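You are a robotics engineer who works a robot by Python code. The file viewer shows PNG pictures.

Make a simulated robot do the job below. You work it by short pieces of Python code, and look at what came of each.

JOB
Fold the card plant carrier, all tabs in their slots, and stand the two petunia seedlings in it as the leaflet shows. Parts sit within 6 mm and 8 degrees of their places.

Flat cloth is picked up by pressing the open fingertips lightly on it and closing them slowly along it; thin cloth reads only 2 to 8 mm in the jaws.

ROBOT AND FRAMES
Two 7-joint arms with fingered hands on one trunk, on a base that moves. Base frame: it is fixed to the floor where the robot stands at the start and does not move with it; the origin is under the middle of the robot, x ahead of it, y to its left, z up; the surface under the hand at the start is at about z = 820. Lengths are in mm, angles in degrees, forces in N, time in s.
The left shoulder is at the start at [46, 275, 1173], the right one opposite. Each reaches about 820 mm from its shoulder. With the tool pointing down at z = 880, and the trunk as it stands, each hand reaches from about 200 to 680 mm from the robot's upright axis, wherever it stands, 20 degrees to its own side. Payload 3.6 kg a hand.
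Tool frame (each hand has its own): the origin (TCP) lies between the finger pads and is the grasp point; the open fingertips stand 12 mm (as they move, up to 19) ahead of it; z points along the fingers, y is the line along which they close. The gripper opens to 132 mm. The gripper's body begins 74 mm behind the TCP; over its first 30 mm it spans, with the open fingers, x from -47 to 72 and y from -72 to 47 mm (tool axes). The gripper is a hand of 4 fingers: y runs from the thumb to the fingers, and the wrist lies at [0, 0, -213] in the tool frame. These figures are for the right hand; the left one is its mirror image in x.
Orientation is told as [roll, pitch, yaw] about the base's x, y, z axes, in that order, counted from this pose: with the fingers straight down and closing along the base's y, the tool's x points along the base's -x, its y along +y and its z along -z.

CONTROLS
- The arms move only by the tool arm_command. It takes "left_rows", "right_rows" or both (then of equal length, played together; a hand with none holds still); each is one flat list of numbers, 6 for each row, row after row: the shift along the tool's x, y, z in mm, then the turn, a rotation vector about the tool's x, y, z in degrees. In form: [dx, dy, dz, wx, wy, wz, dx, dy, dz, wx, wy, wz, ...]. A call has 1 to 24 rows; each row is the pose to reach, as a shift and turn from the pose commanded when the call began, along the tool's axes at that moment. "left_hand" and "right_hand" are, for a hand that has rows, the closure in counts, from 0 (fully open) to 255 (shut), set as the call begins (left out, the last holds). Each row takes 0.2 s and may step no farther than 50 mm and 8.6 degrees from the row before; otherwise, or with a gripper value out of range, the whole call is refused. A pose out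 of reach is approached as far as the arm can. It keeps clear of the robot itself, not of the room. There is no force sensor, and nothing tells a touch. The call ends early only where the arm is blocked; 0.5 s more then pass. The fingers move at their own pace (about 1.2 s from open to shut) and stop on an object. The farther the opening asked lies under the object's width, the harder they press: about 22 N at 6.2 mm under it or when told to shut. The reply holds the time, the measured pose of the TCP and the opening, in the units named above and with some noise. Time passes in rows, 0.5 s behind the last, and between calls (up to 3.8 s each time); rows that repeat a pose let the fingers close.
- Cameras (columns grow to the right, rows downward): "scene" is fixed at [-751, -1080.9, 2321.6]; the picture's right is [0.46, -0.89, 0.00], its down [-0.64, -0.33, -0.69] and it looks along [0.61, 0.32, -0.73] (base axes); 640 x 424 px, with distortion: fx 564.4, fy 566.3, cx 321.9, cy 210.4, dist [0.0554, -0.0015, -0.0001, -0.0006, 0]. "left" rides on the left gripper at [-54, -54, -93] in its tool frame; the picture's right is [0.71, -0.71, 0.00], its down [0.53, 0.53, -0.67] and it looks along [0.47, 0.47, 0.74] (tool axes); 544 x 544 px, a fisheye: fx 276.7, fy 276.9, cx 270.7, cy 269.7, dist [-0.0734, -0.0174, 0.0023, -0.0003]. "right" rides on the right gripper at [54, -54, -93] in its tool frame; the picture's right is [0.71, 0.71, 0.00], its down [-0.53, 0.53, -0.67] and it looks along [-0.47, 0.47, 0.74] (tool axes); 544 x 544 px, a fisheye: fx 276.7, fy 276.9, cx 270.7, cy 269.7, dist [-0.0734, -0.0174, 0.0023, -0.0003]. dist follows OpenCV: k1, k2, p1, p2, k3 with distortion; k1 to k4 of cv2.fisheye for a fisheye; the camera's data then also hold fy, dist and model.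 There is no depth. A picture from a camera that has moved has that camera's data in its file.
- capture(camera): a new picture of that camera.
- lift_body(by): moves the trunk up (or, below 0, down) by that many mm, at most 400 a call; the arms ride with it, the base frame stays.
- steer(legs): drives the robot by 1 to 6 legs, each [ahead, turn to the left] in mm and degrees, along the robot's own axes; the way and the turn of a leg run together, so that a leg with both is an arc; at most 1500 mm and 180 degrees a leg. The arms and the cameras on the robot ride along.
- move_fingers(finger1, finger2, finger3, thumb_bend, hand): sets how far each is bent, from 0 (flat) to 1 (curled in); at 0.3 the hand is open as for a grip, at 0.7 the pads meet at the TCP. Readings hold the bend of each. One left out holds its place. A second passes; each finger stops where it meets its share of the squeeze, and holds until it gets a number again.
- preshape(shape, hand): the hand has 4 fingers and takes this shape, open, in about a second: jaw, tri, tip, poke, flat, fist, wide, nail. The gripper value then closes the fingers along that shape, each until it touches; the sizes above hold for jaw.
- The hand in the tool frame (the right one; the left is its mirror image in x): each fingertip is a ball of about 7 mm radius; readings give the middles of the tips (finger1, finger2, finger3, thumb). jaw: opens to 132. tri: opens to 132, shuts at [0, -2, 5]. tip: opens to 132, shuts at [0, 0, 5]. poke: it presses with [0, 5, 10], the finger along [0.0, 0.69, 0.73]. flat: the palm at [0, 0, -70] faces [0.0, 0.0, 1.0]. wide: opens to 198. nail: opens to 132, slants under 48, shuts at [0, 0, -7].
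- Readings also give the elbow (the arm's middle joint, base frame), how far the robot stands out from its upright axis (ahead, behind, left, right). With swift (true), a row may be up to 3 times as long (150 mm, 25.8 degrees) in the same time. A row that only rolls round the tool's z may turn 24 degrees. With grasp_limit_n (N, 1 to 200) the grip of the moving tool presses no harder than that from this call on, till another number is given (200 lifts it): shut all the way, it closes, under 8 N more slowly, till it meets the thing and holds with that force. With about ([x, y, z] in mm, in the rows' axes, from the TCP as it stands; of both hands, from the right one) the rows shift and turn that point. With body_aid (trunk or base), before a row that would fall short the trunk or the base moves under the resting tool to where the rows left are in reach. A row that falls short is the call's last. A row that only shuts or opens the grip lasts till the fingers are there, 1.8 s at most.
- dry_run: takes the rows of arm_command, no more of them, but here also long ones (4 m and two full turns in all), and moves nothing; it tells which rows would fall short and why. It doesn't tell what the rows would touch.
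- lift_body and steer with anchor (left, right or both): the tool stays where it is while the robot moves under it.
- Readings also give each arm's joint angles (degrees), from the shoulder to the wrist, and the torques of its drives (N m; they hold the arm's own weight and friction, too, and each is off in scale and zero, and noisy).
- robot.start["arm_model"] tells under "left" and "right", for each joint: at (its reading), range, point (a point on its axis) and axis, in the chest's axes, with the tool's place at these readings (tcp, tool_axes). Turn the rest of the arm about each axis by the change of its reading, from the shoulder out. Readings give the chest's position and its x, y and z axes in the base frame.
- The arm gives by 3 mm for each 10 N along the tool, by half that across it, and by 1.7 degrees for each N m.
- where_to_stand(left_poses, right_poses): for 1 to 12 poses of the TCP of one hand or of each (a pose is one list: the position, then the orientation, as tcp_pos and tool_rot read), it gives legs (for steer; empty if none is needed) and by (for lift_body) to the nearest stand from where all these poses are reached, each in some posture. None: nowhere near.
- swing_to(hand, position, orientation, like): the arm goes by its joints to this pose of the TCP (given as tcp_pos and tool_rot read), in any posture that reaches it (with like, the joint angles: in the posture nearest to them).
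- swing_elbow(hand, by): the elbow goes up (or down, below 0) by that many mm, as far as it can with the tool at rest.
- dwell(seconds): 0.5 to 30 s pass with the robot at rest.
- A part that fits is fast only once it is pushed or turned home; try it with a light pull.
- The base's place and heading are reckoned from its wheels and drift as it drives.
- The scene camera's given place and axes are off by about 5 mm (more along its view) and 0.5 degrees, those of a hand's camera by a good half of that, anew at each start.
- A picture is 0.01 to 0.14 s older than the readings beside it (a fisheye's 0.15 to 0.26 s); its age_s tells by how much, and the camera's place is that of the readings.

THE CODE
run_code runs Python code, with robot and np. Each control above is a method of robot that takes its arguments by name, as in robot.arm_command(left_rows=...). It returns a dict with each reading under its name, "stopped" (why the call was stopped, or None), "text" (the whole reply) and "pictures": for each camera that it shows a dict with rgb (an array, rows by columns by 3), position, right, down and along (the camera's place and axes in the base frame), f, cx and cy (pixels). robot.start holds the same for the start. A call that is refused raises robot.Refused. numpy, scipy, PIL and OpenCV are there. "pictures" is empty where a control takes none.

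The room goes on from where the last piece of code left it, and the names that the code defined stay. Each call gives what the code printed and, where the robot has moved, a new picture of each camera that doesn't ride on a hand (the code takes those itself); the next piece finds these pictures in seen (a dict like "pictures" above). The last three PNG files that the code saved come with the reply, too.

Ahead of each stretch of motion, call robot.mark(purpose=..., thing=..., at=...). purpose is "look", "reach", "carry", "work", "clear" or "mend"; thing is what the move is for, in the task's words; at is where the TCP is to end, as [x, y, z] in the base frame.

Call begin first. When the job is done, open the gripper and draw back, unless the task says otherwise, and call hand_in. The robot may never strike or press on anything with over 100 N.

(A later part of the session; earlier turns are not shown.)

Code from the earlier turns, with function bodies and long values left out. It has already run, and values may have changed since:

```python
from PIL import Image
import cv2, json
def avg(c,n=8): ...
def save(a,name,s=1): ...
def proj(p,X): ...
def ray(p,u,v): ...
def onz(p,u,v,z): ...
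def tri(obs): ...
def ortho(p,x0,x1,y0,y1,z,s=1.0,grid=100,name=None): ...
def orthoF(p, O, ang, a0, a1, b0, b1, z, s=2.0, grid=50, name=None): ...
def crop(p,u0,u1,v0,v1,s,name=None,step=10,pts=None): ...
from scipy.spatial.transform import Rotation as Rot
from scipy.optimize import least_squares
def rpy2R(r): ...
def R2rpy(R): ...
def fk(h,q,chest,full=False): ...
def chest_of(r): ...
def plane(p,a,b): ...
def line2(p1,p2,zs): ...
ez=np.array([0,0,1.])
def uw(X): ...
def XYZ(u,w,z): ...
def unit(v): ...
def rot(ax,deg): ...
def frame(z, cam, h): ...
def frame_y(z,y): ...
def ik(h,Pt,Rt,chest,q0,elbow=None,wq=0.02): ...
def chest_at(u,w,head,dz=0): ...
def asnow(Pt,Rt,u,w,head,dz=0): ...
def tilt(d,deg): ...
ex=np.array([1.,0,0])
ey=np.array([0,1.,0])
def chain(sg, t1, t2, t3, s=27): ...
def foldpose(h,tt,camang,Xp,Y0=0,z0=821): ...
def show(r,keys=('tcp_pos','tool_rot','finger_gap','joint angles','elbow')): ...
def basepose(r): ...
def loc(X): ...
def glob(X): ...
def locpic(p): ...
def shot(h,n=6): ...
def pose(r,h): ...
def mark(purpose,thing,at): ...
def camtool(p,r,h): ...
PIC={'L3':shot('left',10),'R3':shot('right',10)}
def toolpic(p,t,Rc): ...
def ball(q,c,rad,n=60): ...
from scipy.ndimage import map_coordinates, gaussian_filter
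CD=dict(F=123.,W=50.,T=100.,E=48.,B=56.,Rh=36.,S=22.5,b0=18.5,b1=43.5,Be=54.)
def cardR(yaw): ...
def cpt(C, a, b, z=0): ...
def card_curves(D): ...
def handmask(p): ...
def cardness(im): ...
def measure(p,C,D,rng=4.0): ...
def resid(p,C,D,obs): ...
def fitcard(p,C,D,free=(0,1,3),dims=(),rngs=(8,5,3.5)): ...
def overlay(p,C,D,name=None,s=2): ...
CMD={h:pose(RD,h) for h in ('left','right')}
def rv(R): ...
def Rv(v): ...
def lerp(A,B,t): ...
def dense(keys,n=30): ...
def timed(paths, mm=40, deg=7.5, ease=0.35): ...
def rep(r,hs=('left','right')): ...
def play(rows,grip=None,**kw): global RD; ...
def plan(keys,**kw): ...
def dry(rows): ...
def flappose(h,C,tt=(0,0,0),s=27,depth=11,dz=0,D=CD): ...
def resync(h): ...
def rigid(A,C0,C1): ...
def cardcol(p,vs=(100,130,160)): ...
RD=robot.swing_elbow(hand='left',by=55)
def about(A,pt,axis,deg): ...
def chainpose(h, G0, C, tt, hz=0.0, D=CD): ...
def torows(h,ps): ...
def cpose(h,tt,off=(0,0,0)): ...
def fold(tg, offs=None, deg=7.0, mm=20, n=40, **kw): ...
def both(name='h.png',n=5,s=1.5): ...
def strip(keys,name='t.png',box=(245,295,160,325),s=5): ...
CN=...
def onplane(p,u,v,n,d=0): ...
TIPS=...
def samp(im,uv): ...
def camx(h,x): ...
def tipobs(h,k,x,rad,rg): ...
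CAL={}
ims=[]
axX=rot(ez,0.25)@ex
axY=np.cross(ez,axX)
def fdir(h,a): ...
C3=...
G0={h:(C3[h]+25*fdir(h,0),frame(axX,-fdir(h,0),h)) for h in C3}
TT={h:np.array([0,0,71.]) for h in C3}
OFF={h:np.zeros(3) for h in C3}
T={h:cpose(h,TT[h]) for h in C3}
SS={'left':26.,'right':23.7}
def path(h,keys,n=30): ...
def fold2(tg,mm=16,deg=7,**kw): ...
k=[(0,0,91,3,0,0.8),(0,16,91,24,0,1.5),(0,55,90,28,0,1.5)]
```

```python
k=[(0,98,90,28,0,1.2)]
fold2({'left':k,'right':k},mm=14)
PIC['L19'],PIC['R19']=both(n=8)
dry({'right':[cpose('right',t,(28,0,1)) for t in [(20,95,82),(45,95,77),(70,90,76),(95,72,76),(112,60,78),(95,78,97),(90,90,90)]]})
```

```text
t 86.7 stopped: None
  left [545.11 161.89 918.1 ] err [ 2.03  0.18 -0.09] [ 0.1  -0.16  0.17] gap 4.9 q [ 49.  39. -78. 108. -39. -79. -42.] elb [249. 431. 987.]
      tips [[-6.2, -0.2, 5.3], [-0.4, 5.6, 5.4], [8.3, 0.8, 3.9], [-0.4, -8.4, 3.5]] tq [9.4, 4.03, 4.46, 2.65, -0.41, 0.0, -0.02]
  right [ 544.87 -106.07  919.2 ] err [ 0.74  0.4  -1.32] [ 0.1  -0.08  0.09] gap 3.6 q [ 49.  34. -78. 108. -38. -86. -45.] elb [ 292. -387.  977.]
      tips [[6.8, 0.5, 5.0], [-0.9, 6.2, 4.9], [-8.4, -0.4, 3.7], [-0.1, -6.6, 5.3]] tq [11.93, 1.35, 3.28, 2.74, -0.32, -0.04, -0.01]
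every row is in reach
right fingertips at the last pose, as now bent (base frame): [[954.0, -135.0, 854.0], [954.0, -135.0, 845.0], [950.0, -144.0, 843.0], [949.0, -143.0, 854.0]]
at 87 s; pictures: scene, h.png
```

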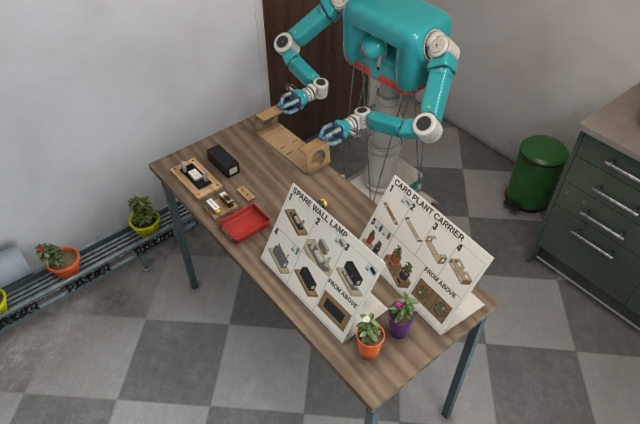

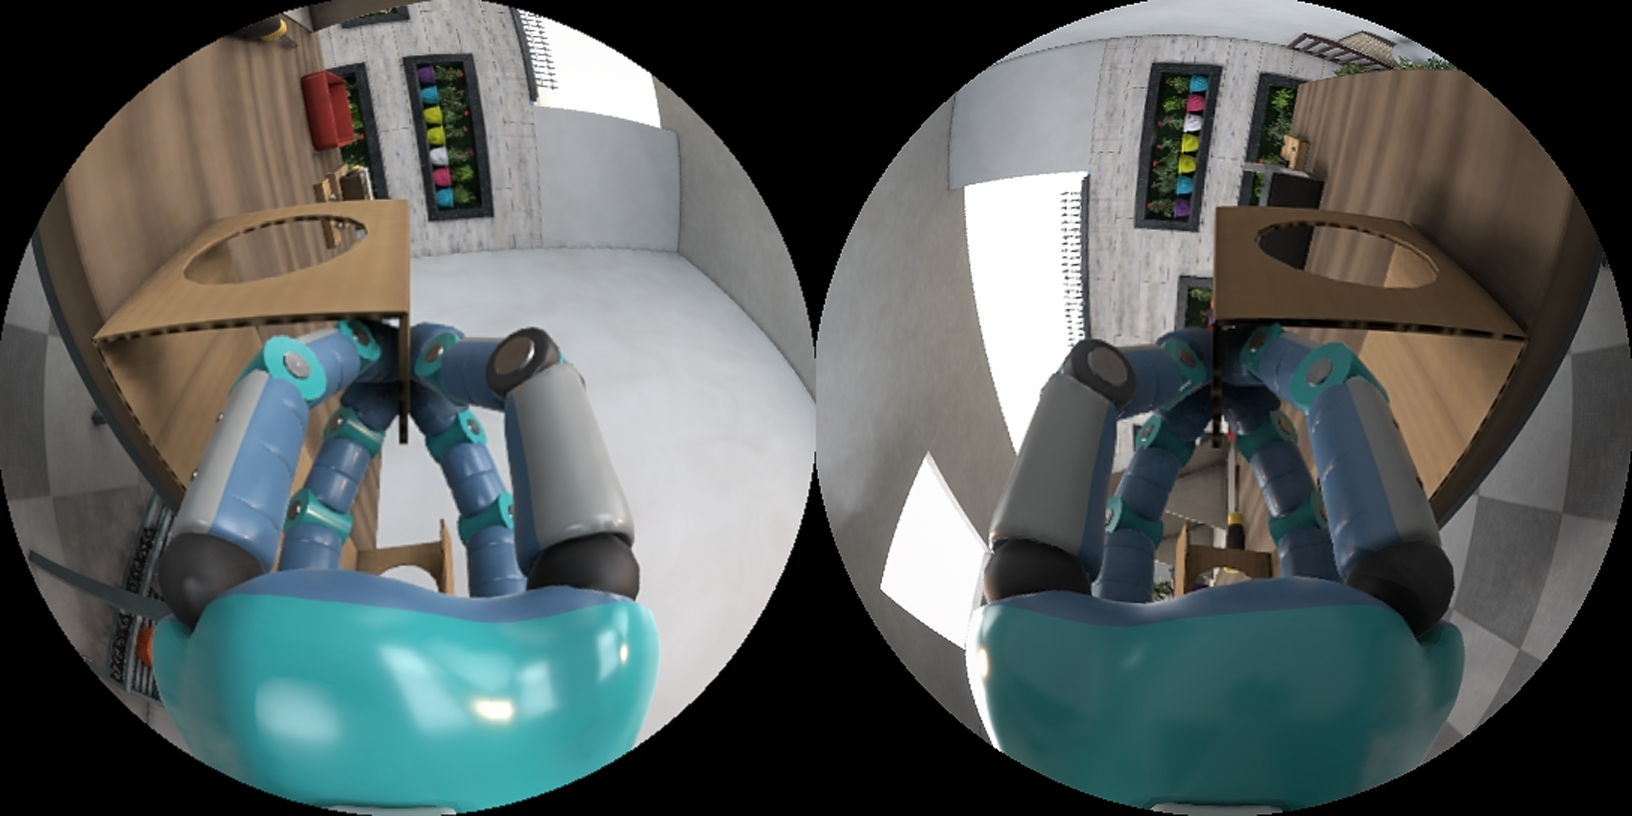

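```python
# state vector: X,Y,Z,yaw,rx,ry, left angles (3), right angles (3)
def cframe(x): return np.array(x[:3]),rot(ez,x[3])@rot(ex,x[4])@rot(ey,x[5])
def panels(x):
    O,Rc=cframe(x);out={'F':(O-CD['F']*Rc[:,1],Rc[:,1],Rc[:,2],2*CD['F'])}
    for sg,n,tt in ((1,'L',x[6:9]),(-1,'R',x[9:12])):
        p=O+sg*CD['F']*Rc[:,1];a=0
        for k,t in zip('WTE',tt):
            a+=np.radians(t);d=sg*np.cos(a)*Rc[:,1]+np.sin(a)*Rc[:,2];nn=-sg*np.sin(a)*Rc[:,1]+np.cos(a)*Rc[:,2]
            out[n+k]=(p,d,nn,CD[k]);p=p+CD[k]*d
    return out,Rc[:,0]
def edges():
    E=[] # panel, (s,b,n), tangent, normal of face 1, normal of face 2, kind
    B=CD['B']
    for k,L in [('F',2*CD['F'])]+[(n+q,CD[q]) for n in 'LR' for q in 'WTE']:
        for s in np.arange(4,L-3,5.):
            bb=B-(3.2*s/L if k[-1]=='E' else 0)
            for sb in (1,-1):
                for sn in (1,-1): E.append((k,(s,sb*bb,1.5*sn),(1,0,0),(0,sb,0),(0,0,sn),'e'))
        if k[-1]=='T':
            for th in np.linspace(0,2*np.pi,40,endpoint=False):
                c,s=np.cos(th),np.sin(th)
                for sn in (1,-1): E.append((k,(50+35.9*c,35.9*s,1.5*sn),(-s,c,0),(-c,-s,0),(0,0,sn),'e'))
        if k[-1]=='E':
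            for b in (-51,-47,-12,-6,0,6,12,47,51):
                for sn in (1,-1): E.append((k,(L,b,1.5*sn),(0,1,0),(1,0,0),(0,0,sn),'e'))
        if k=='F':
            for sa in (1,-1):
                for b in np.r_[22:41:4.5,-40:-21:4.5]: E.append((k,(CD['F']+sa*CD['S'],b,1.5),(0,1,0),(0,0,1),(0,0,1),'l'))
    return E
EG=edges();EK=np.array([e[0] for e in EG]);EV=np.array([e[1:5] for e in EG],float);EL=np.array([e[5]=='l' for e in EG])
def epts(x,idx=None):
    pn,eb=panels(x);idx=np.arange(len(EG)) if idx is None else idx;out=np.zeros((len(idx),4,3))
    for k,(p,d,n,L) in pn.items():
        m=EK[idx]==k;out[m]=EV[idx][m]@np.stack([d,eb,n]);out[m,0]+=p
    return out
def visible(x,cam):
    pn,eb=panels(x);e=epts(x);v=cam-e[:,0];v/=np.linalg.norm(v,axis=1)[:,None]
    f1=(e[:,2]*v).sum(1);f2=(e[:,3]*v).sum(1);ok=(f1>0.03)|(f2>0.03)
    for k,(p,d,n,L) in pn.items():
        for off in (-1.5,1.5):
            t=((p+off*n-e[:,0])@n)/(v@n+1e-9);q=e[:,0]+t[:,None]*v-p;s=q@d;b=np.abs(q@eb)
            hit=(t>0.5)&(t<np.linalg.norm(cam-e[:,0],axis=1))&(s>-1.5)&(s<L+1.5)&(b<CD['B']+1)&(EK!=k)
            if k[-1]=='T': hit&=np.hypot(s-50,b)>34
            ok&=~hit
    return ok,(f1>0.03)&(f2>0.03)&~EL
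HM=np.zeros((544,544),np.uint8)
for poly in ([(95,544),(98,400),(112,330),(150,250),(175,218),(228,208),(258,214),(258,300),(240,365),(240,372),(300,372),(298,365),(278,300),(278,214),(312,208),(365,215),(395,260),(425,340),(442,400),(445,544)],):
    cv2.fillPoly(HM,[np.array(poly,np.int32)],1)
def meas3(p,x,rg,mask=HM,only=None):
    ok,inner=visible(x,p['position']);e=epts(x);uv=proj(p,e[:,0]);tg=proj(p,e[:,0]+e[:,1])-uv;tg/=np.linalg.norm(tg,axis=1)[:,None]+1e-9
    nr=np.stack([-tg[:,1],tg[:,0]],1);im=np.log(p['rgb']+12);s=np.arange(-rg-1.5,rg+1.6,0.25);out=[]
    ok&=np.hypot(uv[:,0]-271,uv[:,1]-270)<262
    if only: ok&=np.isin(EK,only)
    for i in np.where(ok&~inner)[0]:
        if mask is not None and mask[int(uv[i,1]),int(uv[i,0])]: continue
        v=np.mean([samp(im,uv[i]+s[:,None]*nr[i]+o*tg[i]) for o in (-1.5,0,1.5)],0)
        if EL[i]:
            g=v.mean(1);g=np.linspace(g[0],g[-1],len(s))-g;thr=0.1
        else:
            v=np.sqrt(np.exp(v));g=np.linalg.norm(np.gradient(gaussian_filter(v,(1.5,0)),axis=0),axis=1)*4;thr=0.5
        g=g*np.exp(-0.5*(s/(rg*1.2))**2);j=g.argmax()
        if g[j]<thr or abs(s[j])>rg: continue
        w=np.clip(g-0.6*g[j],0,None)*(np.abs(s-s[j])<1.6)
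        out.append((i,*(uv[i]+nr[i]*(w@s)/w.sum()),*nr[i]))
    return np.array(out)
def res3(p,x,o): return ((proj(p,epts(x,o[:,0].astype(int))[:,0])-o[:,1:3])*o[:,3:5]).sum(1)
def fit3(p,x,free,sig=None,rgs=(6,4,2.5,2),**kw):
    x=np.array(x,float);x0=x.copy();free=list(free);sig=np.array(sig if sig is not None else [20,20,20,3,2,2]+[15]*6,float)
    for rg in rgs:
        o=meas3(p,x,rg,**kw)
        def f(y): z=x.copy();z[free]=y;return np.r_[res3(p,z,o),((z-x0)/sig)[free]*0.5]
        s=least_squares(f,x[free],loss='cauchy',f_scale=max(0.4,rg/5));x[free]=s.x
    return x,len(o),np.median(np.abs(s.fun))
def draw3(p,x,box=(0,544,0,544),s=1.5,gam=0.7):
    ok,_=visible(x,p['position']);uv=proj(p,epts(x)[ok,0])
    a=crop(dict(rgb=255*(p['rgb']/255)**gam),*box,s,step=50 if s<3 else 10)
    for q in uv: cv2.circle(a,(int((q[0]-box[0]+.5)*s),int((q[1]-box[2]+.5)*s)),1,(255,0,0),-1)
    return a
def out(ims,name='t.png'): Image.fromarray(np.hstack(ims)).save(name)
XS={};ims=[]
for k,a in (('18',55),('19',98)):
  for h,fr in (('L',[0,1,2,3,4,5,6,7,8]),('R',[0,1,2,3,4,5,9,10,11])):
    x,n,e=fit3(PIC[h+k],[597.5,29,821.5,0.25,0,0,0,a,90,0,a,90],fr,only=['F',h+'W',h+'T',h+'E'],rgs=(9,6,4,2.5,2));XS[h+k]=x;print(h+k,x,n,round(e,2))
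    ims.append(draw3(PIC[h+k],x))
out(ims[:2],'t.png');out(ims[2:],'t2.png')
```

```text
L18 [600.56  30.4  819.09   0.79   0.1    0.27   4.02  49.82  91.74   0.    55.    90.  ] 208 0.13
R18 [600.47  26.49 820.95  -0.07  -0.21   0.02   0.    55.    90.     3.56  50.8   92.95] 193 0.12
L19 [596.69  32.41 817.74   1.05   1.67   0.19  -1.55  97.62  90.82   0.    98.    90.  ] 103 0.21
R19 [598.25  26.68 817.97   0.2   -1.53  -0.32   0.    98.    90.    -0.02  97.05  88.4 ] 104 0.19
at 87 s; pictures: t.png, t2.png
```

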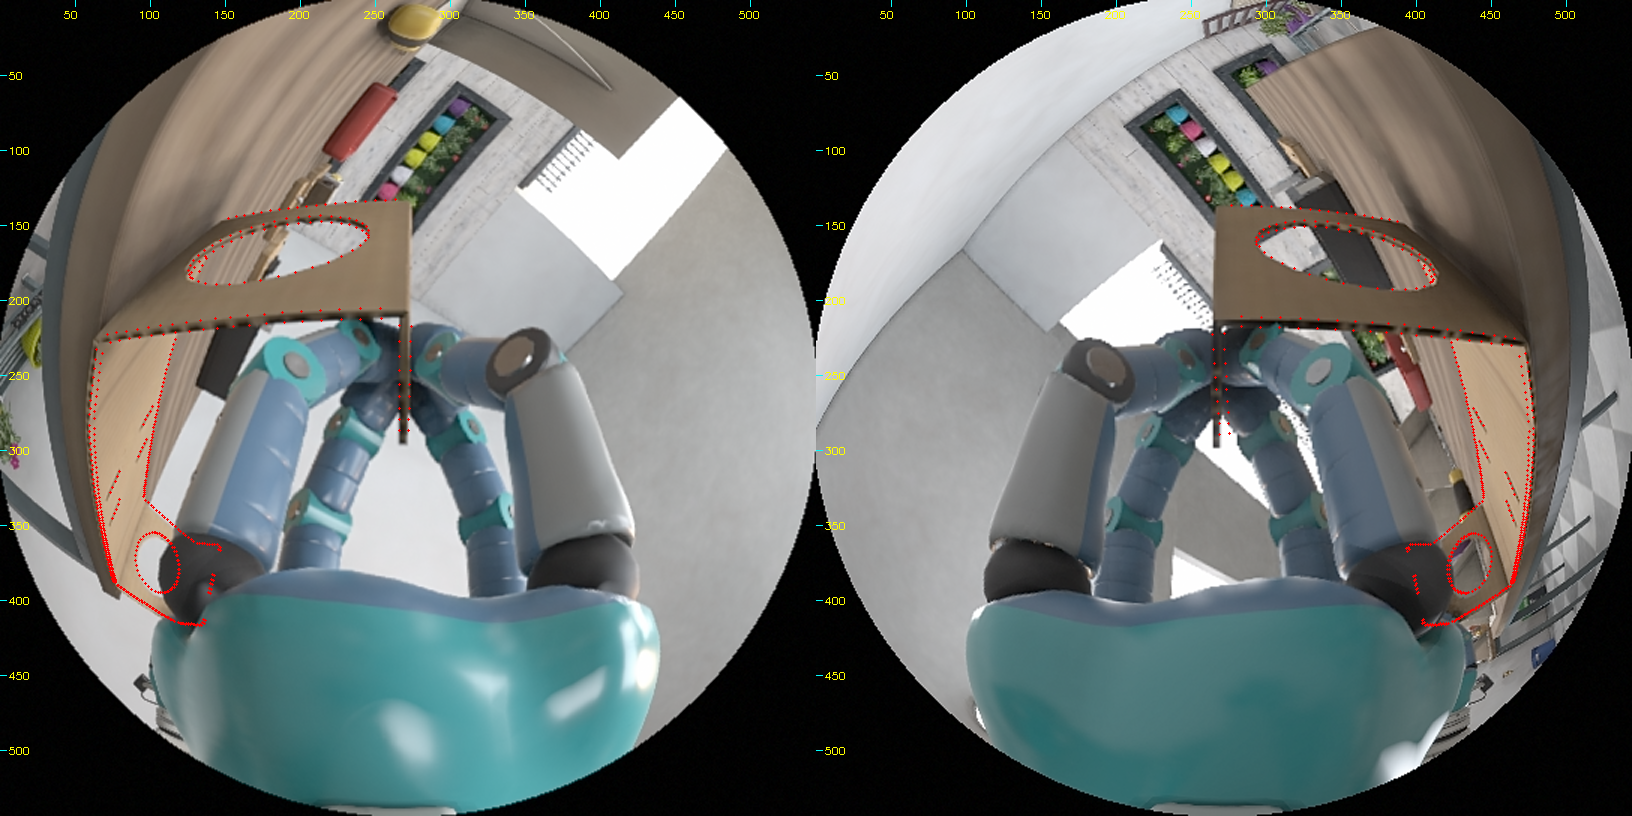

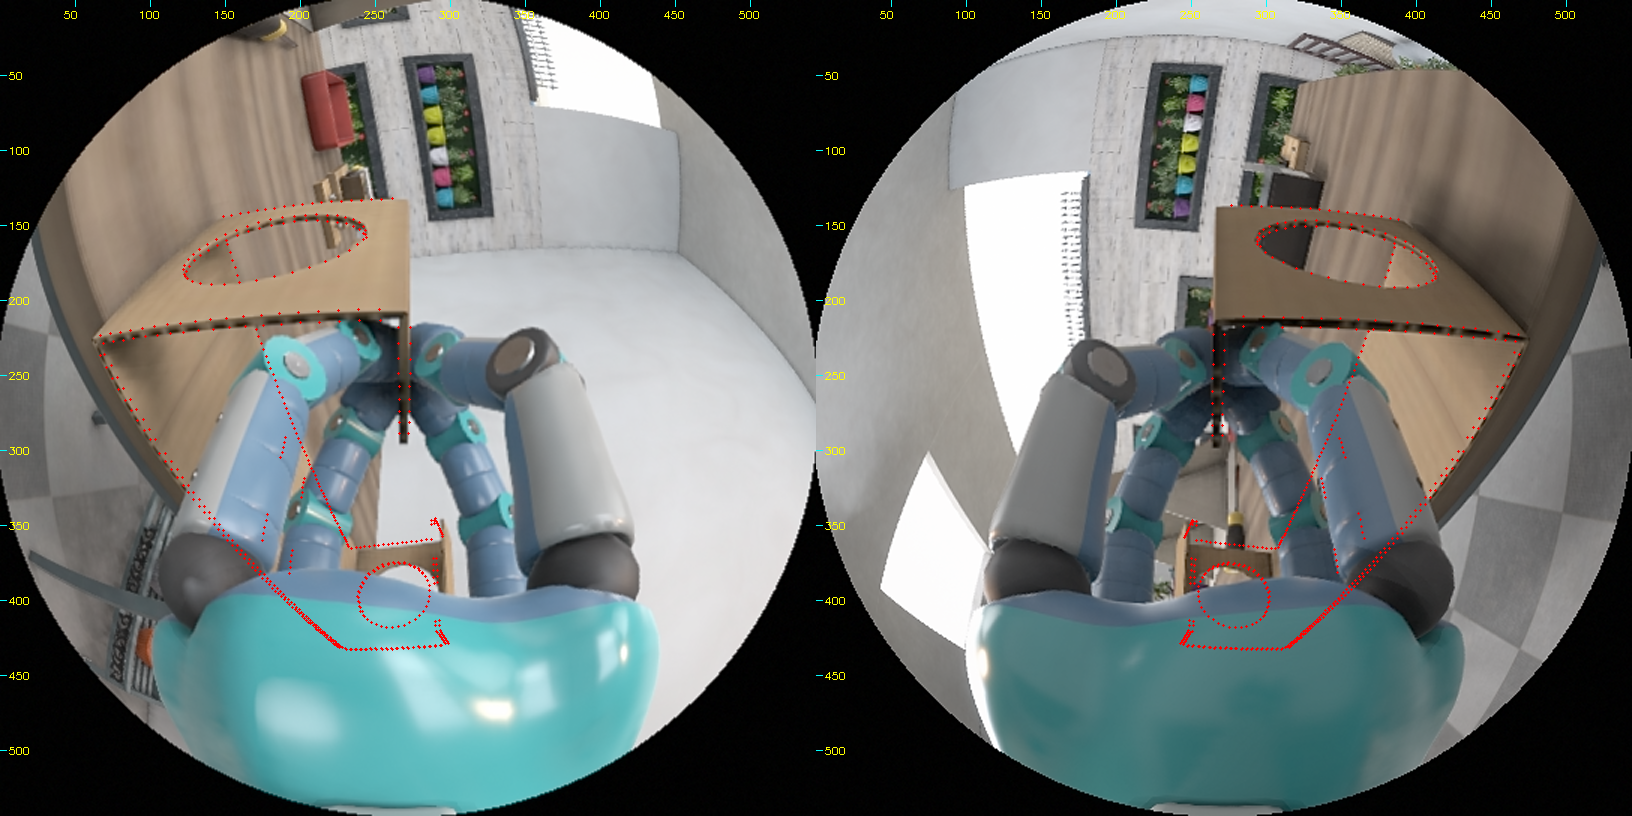

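```python
mark('work','card plant carrier, right wall and tabs',cpose('right',(90,90,90),(28,0,0))[0])
kl=[(0,90,90,28,0,-1.2)]*4
kr=[(2,95,88,28,0,1),(20,95,82,28,0,0.5),(45,95,77,28,0,0),(70,90,77,28,0,0)]
fold2({'left':kl,'right':kr},mm=16)
PIC['L20'],PIC['R20']=both(n=8)
ims=[]
x0=[600,28.5,820.5,0.3,0,0,0,90,90,70,90,77]
for h,fr,on in (('L',[0,1,2,3,4,5,6,7,8],['F','LW','LT','LE']),('R',[0,1,2,3,4,5,9,10,11],['F','RW','RT','RE'])):
    x,n,e=fit3(PIC[h+'20'],x0,fr,only=on,rgs=(9,6,4,2.5,2));XS[h+'20']=x;print(h,x,n,round(e,2));ims.append(draw3(PIC[h+'20'],x))
out(ims)
```

```text
t 89.5 stopped: None
  left [544.5  174.58 920.  ] err [ 1.48 -0.8  -0.38] [ 0.2   0.   -0.05] gap 4.9 q [ 47.  41. -77. 110. -39. -77. -35.] elb [241. 444. 990.]
      tips [[-6.2, -0.2, 5.3], [-0.4, 5.6, 5.4], [8.3, 0.8, 3.9], [-0.2, -7.1, 3.0]] tq [10.41, 4.19, 4.69, 3.41, -0.61, -0.04, -0.06]
  right [545.39  -3.62 883.3 ] err [ 1.71  0.47 -1.6 ] [ 0.2  -0.29 -0.09] gap 3.9 q [ 60.  15. -92.  87. -31. -94. -83.] elb [ 321. -273.  989.]
      tips [[6.8, 0.5, 5.0], [-0.9, 6.2, 4.9], [-8.4, -0.4, 3.7], [0.0, -7.7, 3.4]] tq [12.95, 0.24, 3.93, 2.84, -0.51, -0.06, 0.01]
L [595.56  20.66 826.87  -0.16  -0.29   0.1   -3.63  85.69  98.    70.    90.    77.  ] 41 0.13
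R [612.38  31.64 812.02  -3.71  -4.63  -1.36   0.    90.    90.    59.57  98.    72.69] 68 0.29
at 90 s; pictures: scene, h.png, t.png
```

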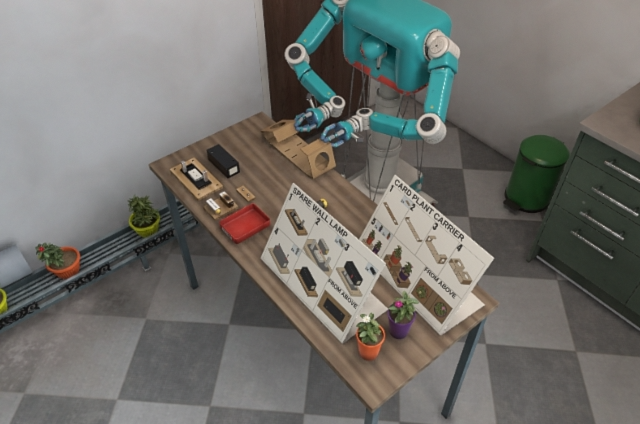

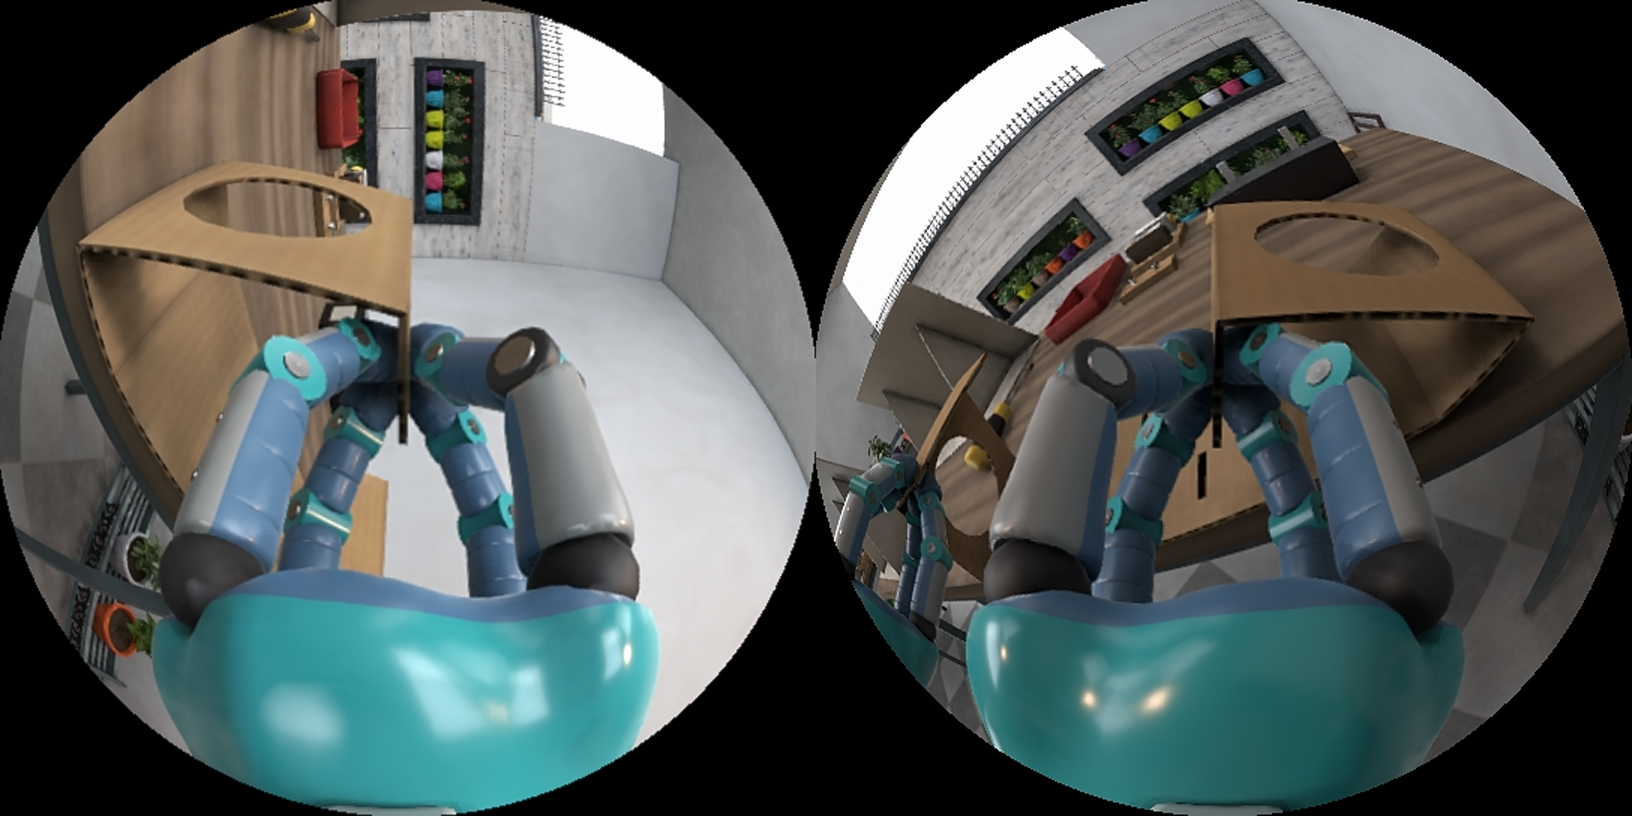

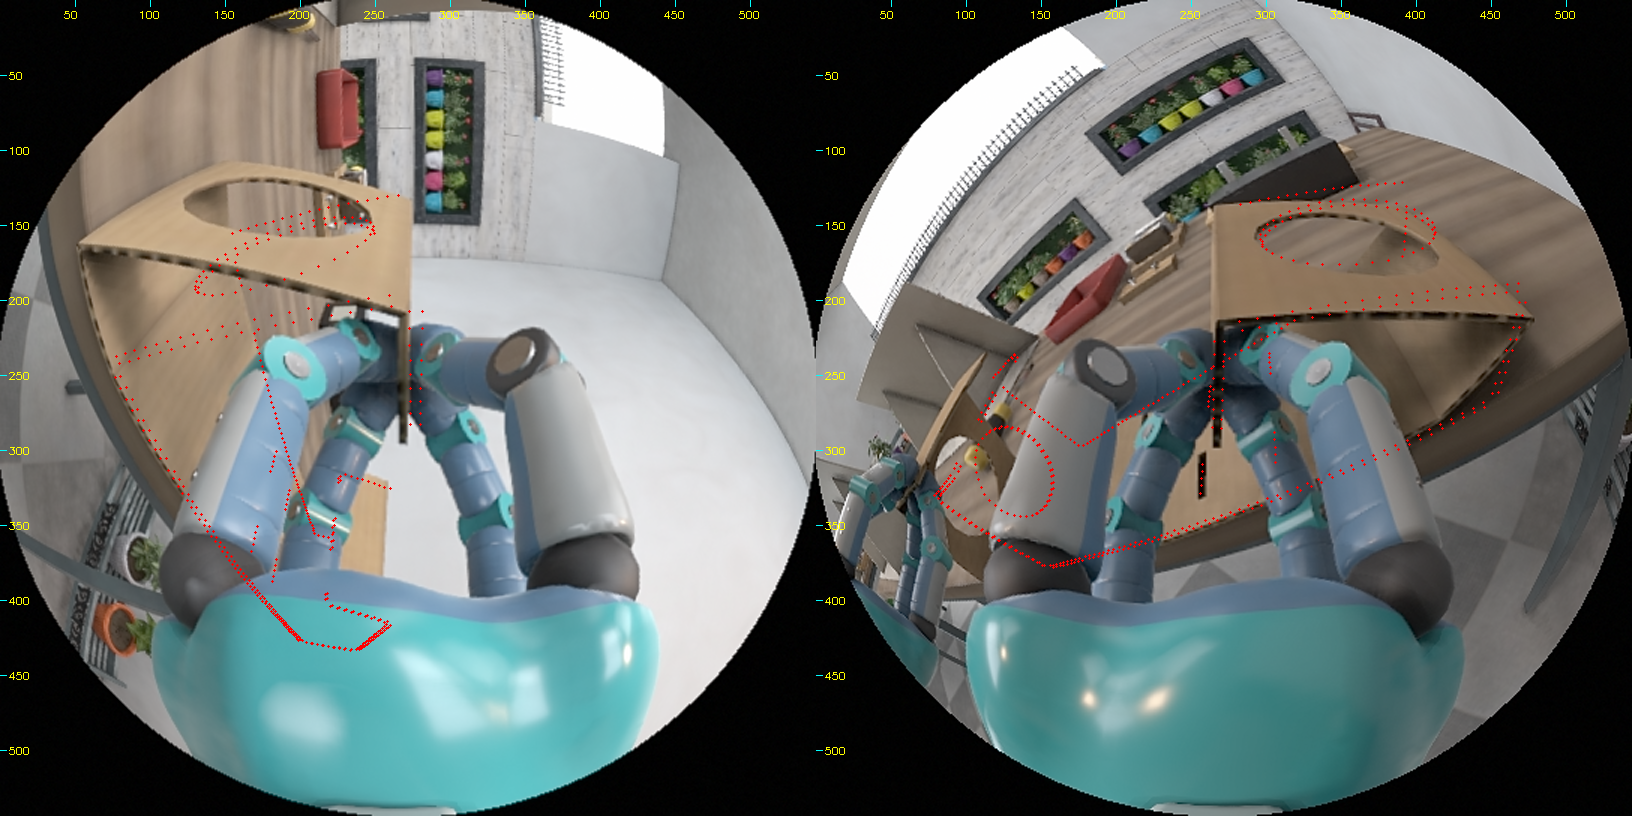

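```python
def angles_for(h,Yc,zf=0.0):
    # crease angles on one side, given the commanded hand pose and the floor's shift (along the card) and lift
    sg=1 if h=='left' else -1;a=np.radians(np.cumsum(TT[h]))
    x=50*np.cos(a[0])+100*np.cos(a[1])+sg*(OFF[h][1]-Yc);z=50*np.sin(a[0])+100*np.sin(a[1])+OFF[h][2]-zf
    t2=np.arccos(np.clip((x*x+z*z-12500)/1e4,-1,1));t1=np.arctan2(z,x)%(2*np.pi)-np.arctan2(100*np.sin(t2),50+100*np.cos(t2))
    return np.degrees([t1,t2,a[2]-t1-t2])
def fitboth(k,shifts,x0=(600,28.5,820.5,0.3,0,0),hs='LR',show=True):
    ims=[]
    for h,fr,on in (('L',[0,1,2,3,4,5,6,7,8],['F','LW','LT','LE']),('R',[0,1,2,3,4,5,9,10,11],['F','RW','RT','RE'])):
        if h not in hs: continue
        best=None
        for d in shifts:
            xi=np.r_[x0,angles_for('left',d),angles_for('right',d)];xi[1]+=d
            x,n,e=fit3(PIC[h+k],xi,fr,only=on,rgs=(6,4,2.5,2),sig=[5,10,5,1,1,1]+[8]*6)
            o=meas3(PIC[h+k],x,1.5,only=on);sc=(np.abs(res3(PIC[h+k],x,o))<0.5).sum()
            if best is None or sc>best[0]: best=(sc,x,d,e)
        XS[h+k]=best[1];print(h,best[1],'score',best[0],'init',best[2],round(best[3],2));ims.append(draw3(PIC[h+k],best[1]))
    if show: out(ims)
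fitboth('20',[14,18,22,26,30])
for d in (20,25,30): print(d,angles_for('left',d),angles_for('right',d))
```

```text
L [592.67  60.48 834.57  -2.17  -5.92   0.04   7.58 105.37  73.55  37.89 111.79  87.32] score 61 init 30 0.27
R [593.59  60.94 834.57   1.76  -0.18  -0.23  -0.25  98.29  81.95  26.71 124.23  83.12] score 77 init 14 0.31
20 [  0.94 100.59  78.47] [ 48.58 105.51  82.91]
25 [  2.25 102.2   75.55] [ 43.23 108.77  85.  ]
30 [  3.87 103.52  72.61] [ 37.89 111.79  87.32]
at 90 s; pictures: t.png
```

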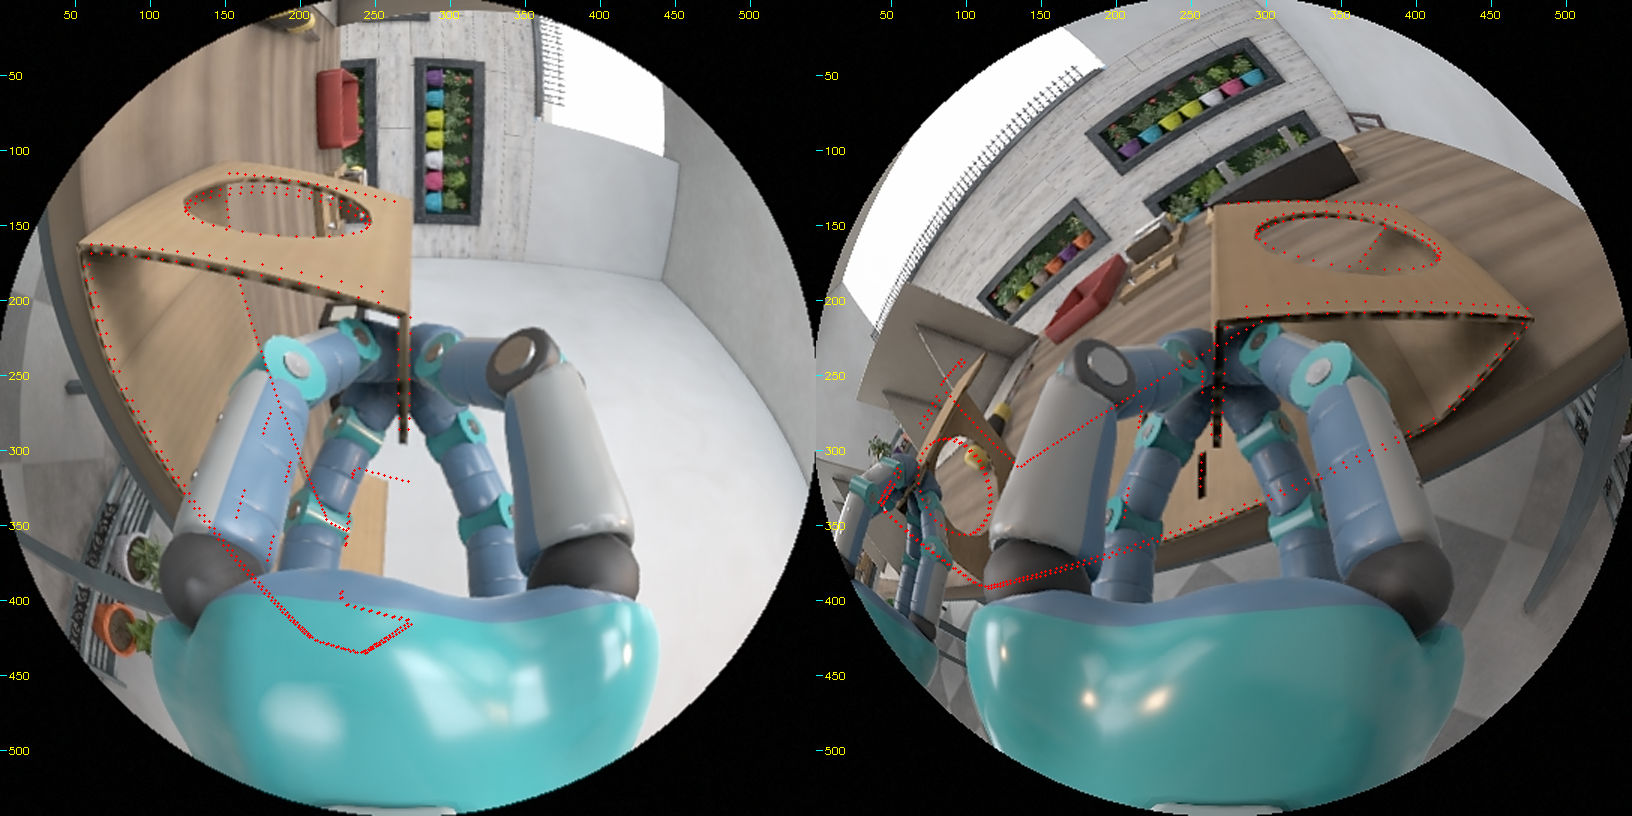

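```python
def camR(p): return np.stack([p['right'],p['down'],p['along']],1)
def flapframe(x,h):
    pn,eb=panels(x);p,d,n,L=pn[h+'E'];return p,np.stack([d,eb,n],1)
FLC={}
for h in 'LR':
    p=PIC[h+'18'];fp,fR=flapframe(XS[h+'18'],h);Rc=camR(p);FLC[h]=(Rc.T@(fp-p['position']),Rc.T@fR)
    hh='left' if h=='L' else 'right';print(h,'c3 mid in tool',CN[hh][0]+CN[hh][1]@FLC[h][0],(CN[hh][1]@FLC[h][1]).round(3).tolist())
def from_flap(p,h,tt,other=(0,90,90),dx=np.zeros(6)):
    Rc=camR(p);fp=p['position']+Rc@FLC[h][0]+dx[:3];fR=Rv(dx[3:])@Rc@FLC[h][1]
    x=np.r_[np.zeros(6),tt,other] if h=='L' else np.r_[np.zeros(6),other,tt]
    p0,R0_=flapframe(x,h);Rw=fR@np.linalg.inv(R0_);x[:3]=fp-Rw@p0
    a=Rot.from_matrix(Rw).as_euler('ZXY',degrees=True);x[3:6]=a;return x
def gradmap(p):
    im=np.sqrt(p['rgb']+12);g=[gaussian_filter(im,(1,1,0),order=o) for o in ((0,1,0),(1,0,0))];return g
def score(p,x,G,only,mask=HM):
    ok,inner=visible(x,p['position']);ok&=np.isin(EK,only)&~inner&~EL;e=epts(x,np.where(ok)[0]);uv=proj(p,e[:,0]);tg=proj(p,e[:,0]+e[:,1])-uv
    tg/=np.linalg.norm(tg,axis=1)[:,None]+1e-9;m=np.hypot(uv[:,0]-271,uv[:,1]-270)<262;uv=uv[m];tg=tg[m];iu=np.round(uv).astype(int)
    m=mask[iu[:,1],iu[:,0]]==0;g=G[0][iu[:,1],iu[:,0]]*(-tg[:,1:2])+G[1][iu[:,1],iu[:,0]]*tg[:,0:1]
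    return (np.minimum(np.linalg.norm(g,axis=1),1.0)-0.15)[m].sum()
def fitside(k,h,t0,other=(0,90,90),span=(40,30,25),mask=HM):
    p=PIC[k];G=gradmap(p);t=np.array(t0,float);tot=t.sum()
    def best(i,only,sp,st):
        c=t[i]+np.arange(-sp,sp+.01,st);sc=[]
        for v in c: t[i]=v;sc.append(score(p,from_flap(p,h,t,other),G,only,mask))
        t[i]=c[np.argmax(sc)]
    best(2,[h+'T'],span[2],0.5)
    sc=[]
    for a2 in t[1]+np.arange(-span[1],span[1]+.1,1.5):
        for rx in np.arange(-9,9.1,1.5):
            tt=np.array([tot+rx-a2-t[2],a2,t[2]]);sc.append((score(p,from_flap(p,h,tt,other),G,[h+'W','F'],mask),*tt))
    t=np.array(max(sc)[1:]);y=np.r_[t,np.zeros(6)];on=['F',h+'W',h+'T',h+'E']
    for rg in (4,3,2,2):
        o=meas3(p,from_flap(p,h,y[:3],other,y[3:]),rg,only=on,mask=mask)
        s=least_squares(lambda y:np.r_[res3(p,from_flap(p,h,y[:3],other,y[3:]),o),y[3:6]/1.0,y[6:]/1.0],y,loss='cauchy',f_scale=max(.4,rg/5));y=s.x
    x=from_flap(p,h,y[:3],other,y[3:]);XS[k]=x;print(k,x,'dflap',y[3:],len(o),round(np.median(np.abs(s.fun)),2));return x
xl=fitside('L20','L',(4,104,72),other=(38,112,87));xr=fitside('R20','R',(38,112,87),other=xl[6:9])
out([draw3(PIC['L20'],xl),draw3(PIC['R20'],xr)])
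```

```text
L c3 mid in tool [-19.21 -19.12  53.78] [[0.699, -0.003, -0.715], [0.715, -0.011, 0.699], [0.01, 1.0, 0.006]]
R c3 mid in tool [ 15.66 -17.65  55.62] [[-0.676, 0.007, 0.737], [0.737, -0.009, 0.676], [0.01, 1.0, 0.001]]
L20 [599.96  64.89 826.38   1.15  -1.94  -0.39   5.35 106.02  71.35  38.   112.    87.  ] dflap [-1.84  1.06 -0.14 -0.11 -0.01  0.54] 123 0.2
R20 [595.69  61.61 830.8    0.96  -2.85   0.09   5.35 106.02  71.35  21.76 126.97  88.14] dflap [-1.84 -0.94  1.66 -0.53  0.81  1.19] 92 0.21
at 90 s; pictures: t.png
```

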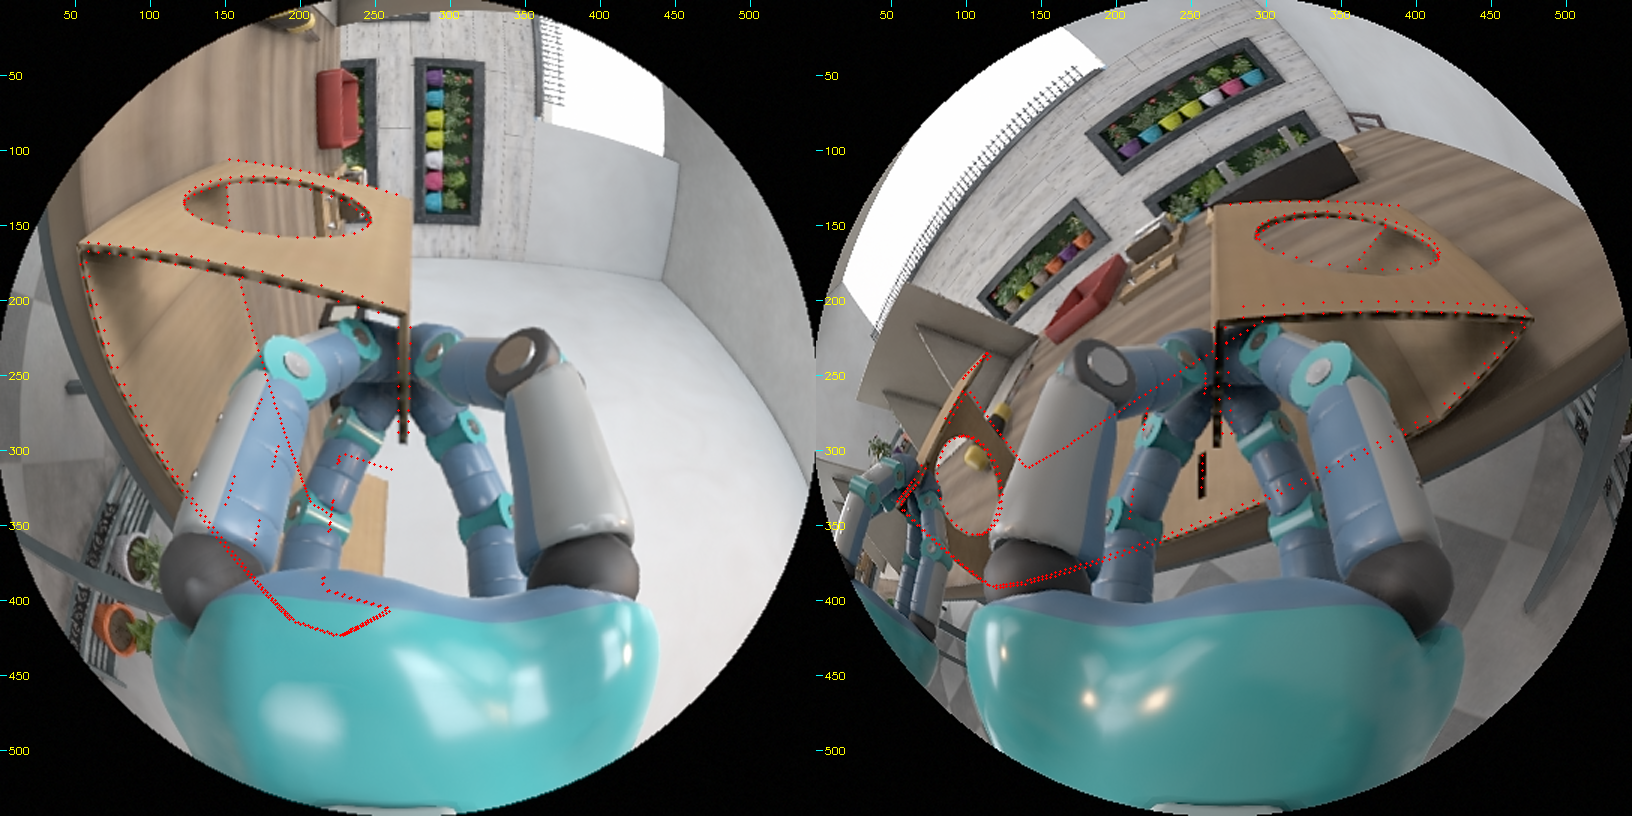

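```python
def handpts(h,A,r=8):
    # spheres (centre, radius) that cover a hand
    P_,R_=A;S=[]
    pip=np.interp(r,[8,16,29,73],[36,39,43,62]);dip=np.interp(r,[8,16,29,73],[21,27,37,72])
    for e in ([1,0],[0,1],[-1,0],[0,-1]):
        k=np.array([[r,4.5],[dip,-9],[pip,-32],[37,-74]])
        for i in range(3):
            for t in np.linspace(0,1,5 if i<2 else 8): q=k[i]+t*(k[i+1]-k[i]);S.append((e[0]*q[0],e[1]*q[0],q[1],8))
    for z,rr,rad in ((-85,32,13),(-100,30,14),(-115,26,14)):
        for th in np.linspace(0,2*np.pi,12,endpoint=False): S.append((rr*np.cos(th),rr*np.sin(th),z,rad))
    for z in (-150,-180,-213): S.append((0,0,z,42))
    c=CN[h][0];S+= [(c[0]*1.08,c[1]*1.08,-100,22),(c[0]*.7,c[1]*.7,-115,14)]
    S=np.array(S,float);return S[:,:3]@R_.T+P_,S[:,3]
def gap_hh(a,b): return (np.linalg.norm(a[0][:,None]-b[0][None],axis=2)-a[1][:,None]-b[1][None]).min()
def gap_card(a,x,keys):
    pn,eb=panels(x);g=1e9
    for k in keys:
        p,d,n,L=pn[k];q=a[0]-p;s=q@d;b=q@eb;z=q@n
        dd=np.sqrt(np.clip(np.maximum(-s,s-L),0,None)**2+np.clip(np.abs(b)-CD['B'],0,None)**2+np.clip(np.abs(z)-1.5,0,None)**2)-a[1];g=min(g,dd.min())
    return g
DY=38.;Yc=28.5+DY
def presspose(h,X,Y,ztop,pitch,yaw,camd,r=14,press=0):
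    z=rot(ez,yaw)@rot(ey,pitch)@ex;R_=frame(z,rot(ez,yaw)@np.array(camd,float),h)
    tips=np.array([[r,0,5],[0,r,5],[-r,0,5],[0,-r,5]])@R_.T;lo=tips[tips[:,2]<tips[:,2].min()+1].mean(0)
    return np.array([X,Y,ztop+7-press])-lo,R_
for dy,pitch,yaw in [(65,55,0),(70,55,-10),(65,65,0),(75,50,-10)]:
    A=presspose('left',595,Yc+dy,824,pitch,yaw,ey);a=handpts('left',A,14);g=[]
    for tt in [(70,90,77),(100,65,78),(125,40,85),(105,70,95),(90,90,90)]:
        x=np.r_[600,Yc,821.5,0.3,0,0,0,68,71,tt];B=cpose('right',tt,(28,DY,0))
        g.append((round(gap_hh(a,handpts('right',B))),round(gap_card(a,x,['RT','RE']))))
    print(dy,pitch,yaw,A[0],g,'left wing',round(gap_card(a,x,['LT','LE'])))
dry({'right':[cpose('right',t,(28,DY,0)) for t in [(45,110,80),(70,90,77),(100,65,78),(125,40,85),(105,70,95),(90,90,90)]]})
```

```text
65 55 0 [600.24 131.5  840.77] [(28, 47), (11, 23), (1, 10), (17, 37), (29, 50)] left wing 11
70 55 -10 [600.16 135.59 840.77] [(40, 54), (21, 34), (9, 21), (28, 41), (41, 55)] left wing 2
65 65 0 [601.86 131.5  839.72] [(36, 47), (17, 23), (7, 12), (23, 37), (36, 50)] left wing 6
75 50 -10 [599.3  140.74 841.19] [(40, 60), (23, 39), (12, 26), (28, 47), (41, 60)] left wing 2
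every row is in reach
right fingertips at the last pose, as now bent (base frame): [[936.0, -168.0, 853.0], [936.0, -169.0, 844.0], [932.0, -178.0, 842.0], [933.0, -177.0, 853.0]]
at 90 s; pictures: scene
```

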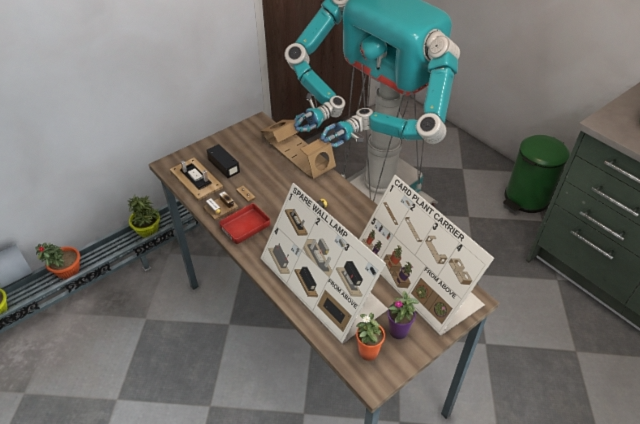

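```python
mark('mend','card plant carrier, left wing',cpose('left',(0,68,71),(28,0,0.5))[0])
fold2({'left':[(0,68,71,28,0,0.5)],'right':[(70,90,77,28,-36,0)]},mm=14)
PIC['L21'],PIC['R21']=both(n=8)
xl=fitside('L21','L',(0,68,71),other=(25,120,92));xr=fitside('R21','R',(25,120,92),other=xl[6:9])
out([draw3(PIC['L21'],xl),draw3(PIC['R21'],xr)])
```

```text
t 91.6 stopped: None
  left [543.45 217.81 932.2 ] err [ 0.62 -1.4   0.34] [ 0.3  -0.02 -0.15] gap 5.1 q [ 37.  46. -63. 114. -40. -68.   0.] elb [198. 476. 973.]
      tips [[-5.6, -0.1, 3.6], [-0.4, 5.6, 5.4], [8.3, 0.8, 3.9], [0.7, -7.6, 3.1]] tq [7.61, 5.24, 3.4, 3.11, 0.07, 0.13, 0.03]
  right [543.93 -38.9  882.5 ] err [ 0.25  1.18 -2.4 ] [ 0.2  -0.29 -0.29] gap 3.4 q [ 59.  21. -92.  93. -32. -94. -82.] elb [ 324. -307.  990.]
      tips [[6.8, 0.5, 5.0], [-0.9, 6.2, 4.9], [-8.4, -0.4, 3.7], [0.0, -7.7, 3.4]] tq [13.27, 0.52, 3.56, 2.15, -0.47, -0.4, -0.11]
L21 [599.9   39.13 822.7    0.87  -1.19   0.24   0.89  73.8   66.63  25.   120.    92.  ] dflap [-0.25  0.35 -0.22  0.21  0.26  0.27] 208 0.13
R21 [598.02  36.77 821.24  -0.13  -2.73  -0.17   0.89  73.8   66.63  14.42 125.02  97.04] dflap [-0.06  0.02  0.11  0.02  0.55  0.16] 79 0.23
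at 92 s; pictures: scene, h.png, t.png
```

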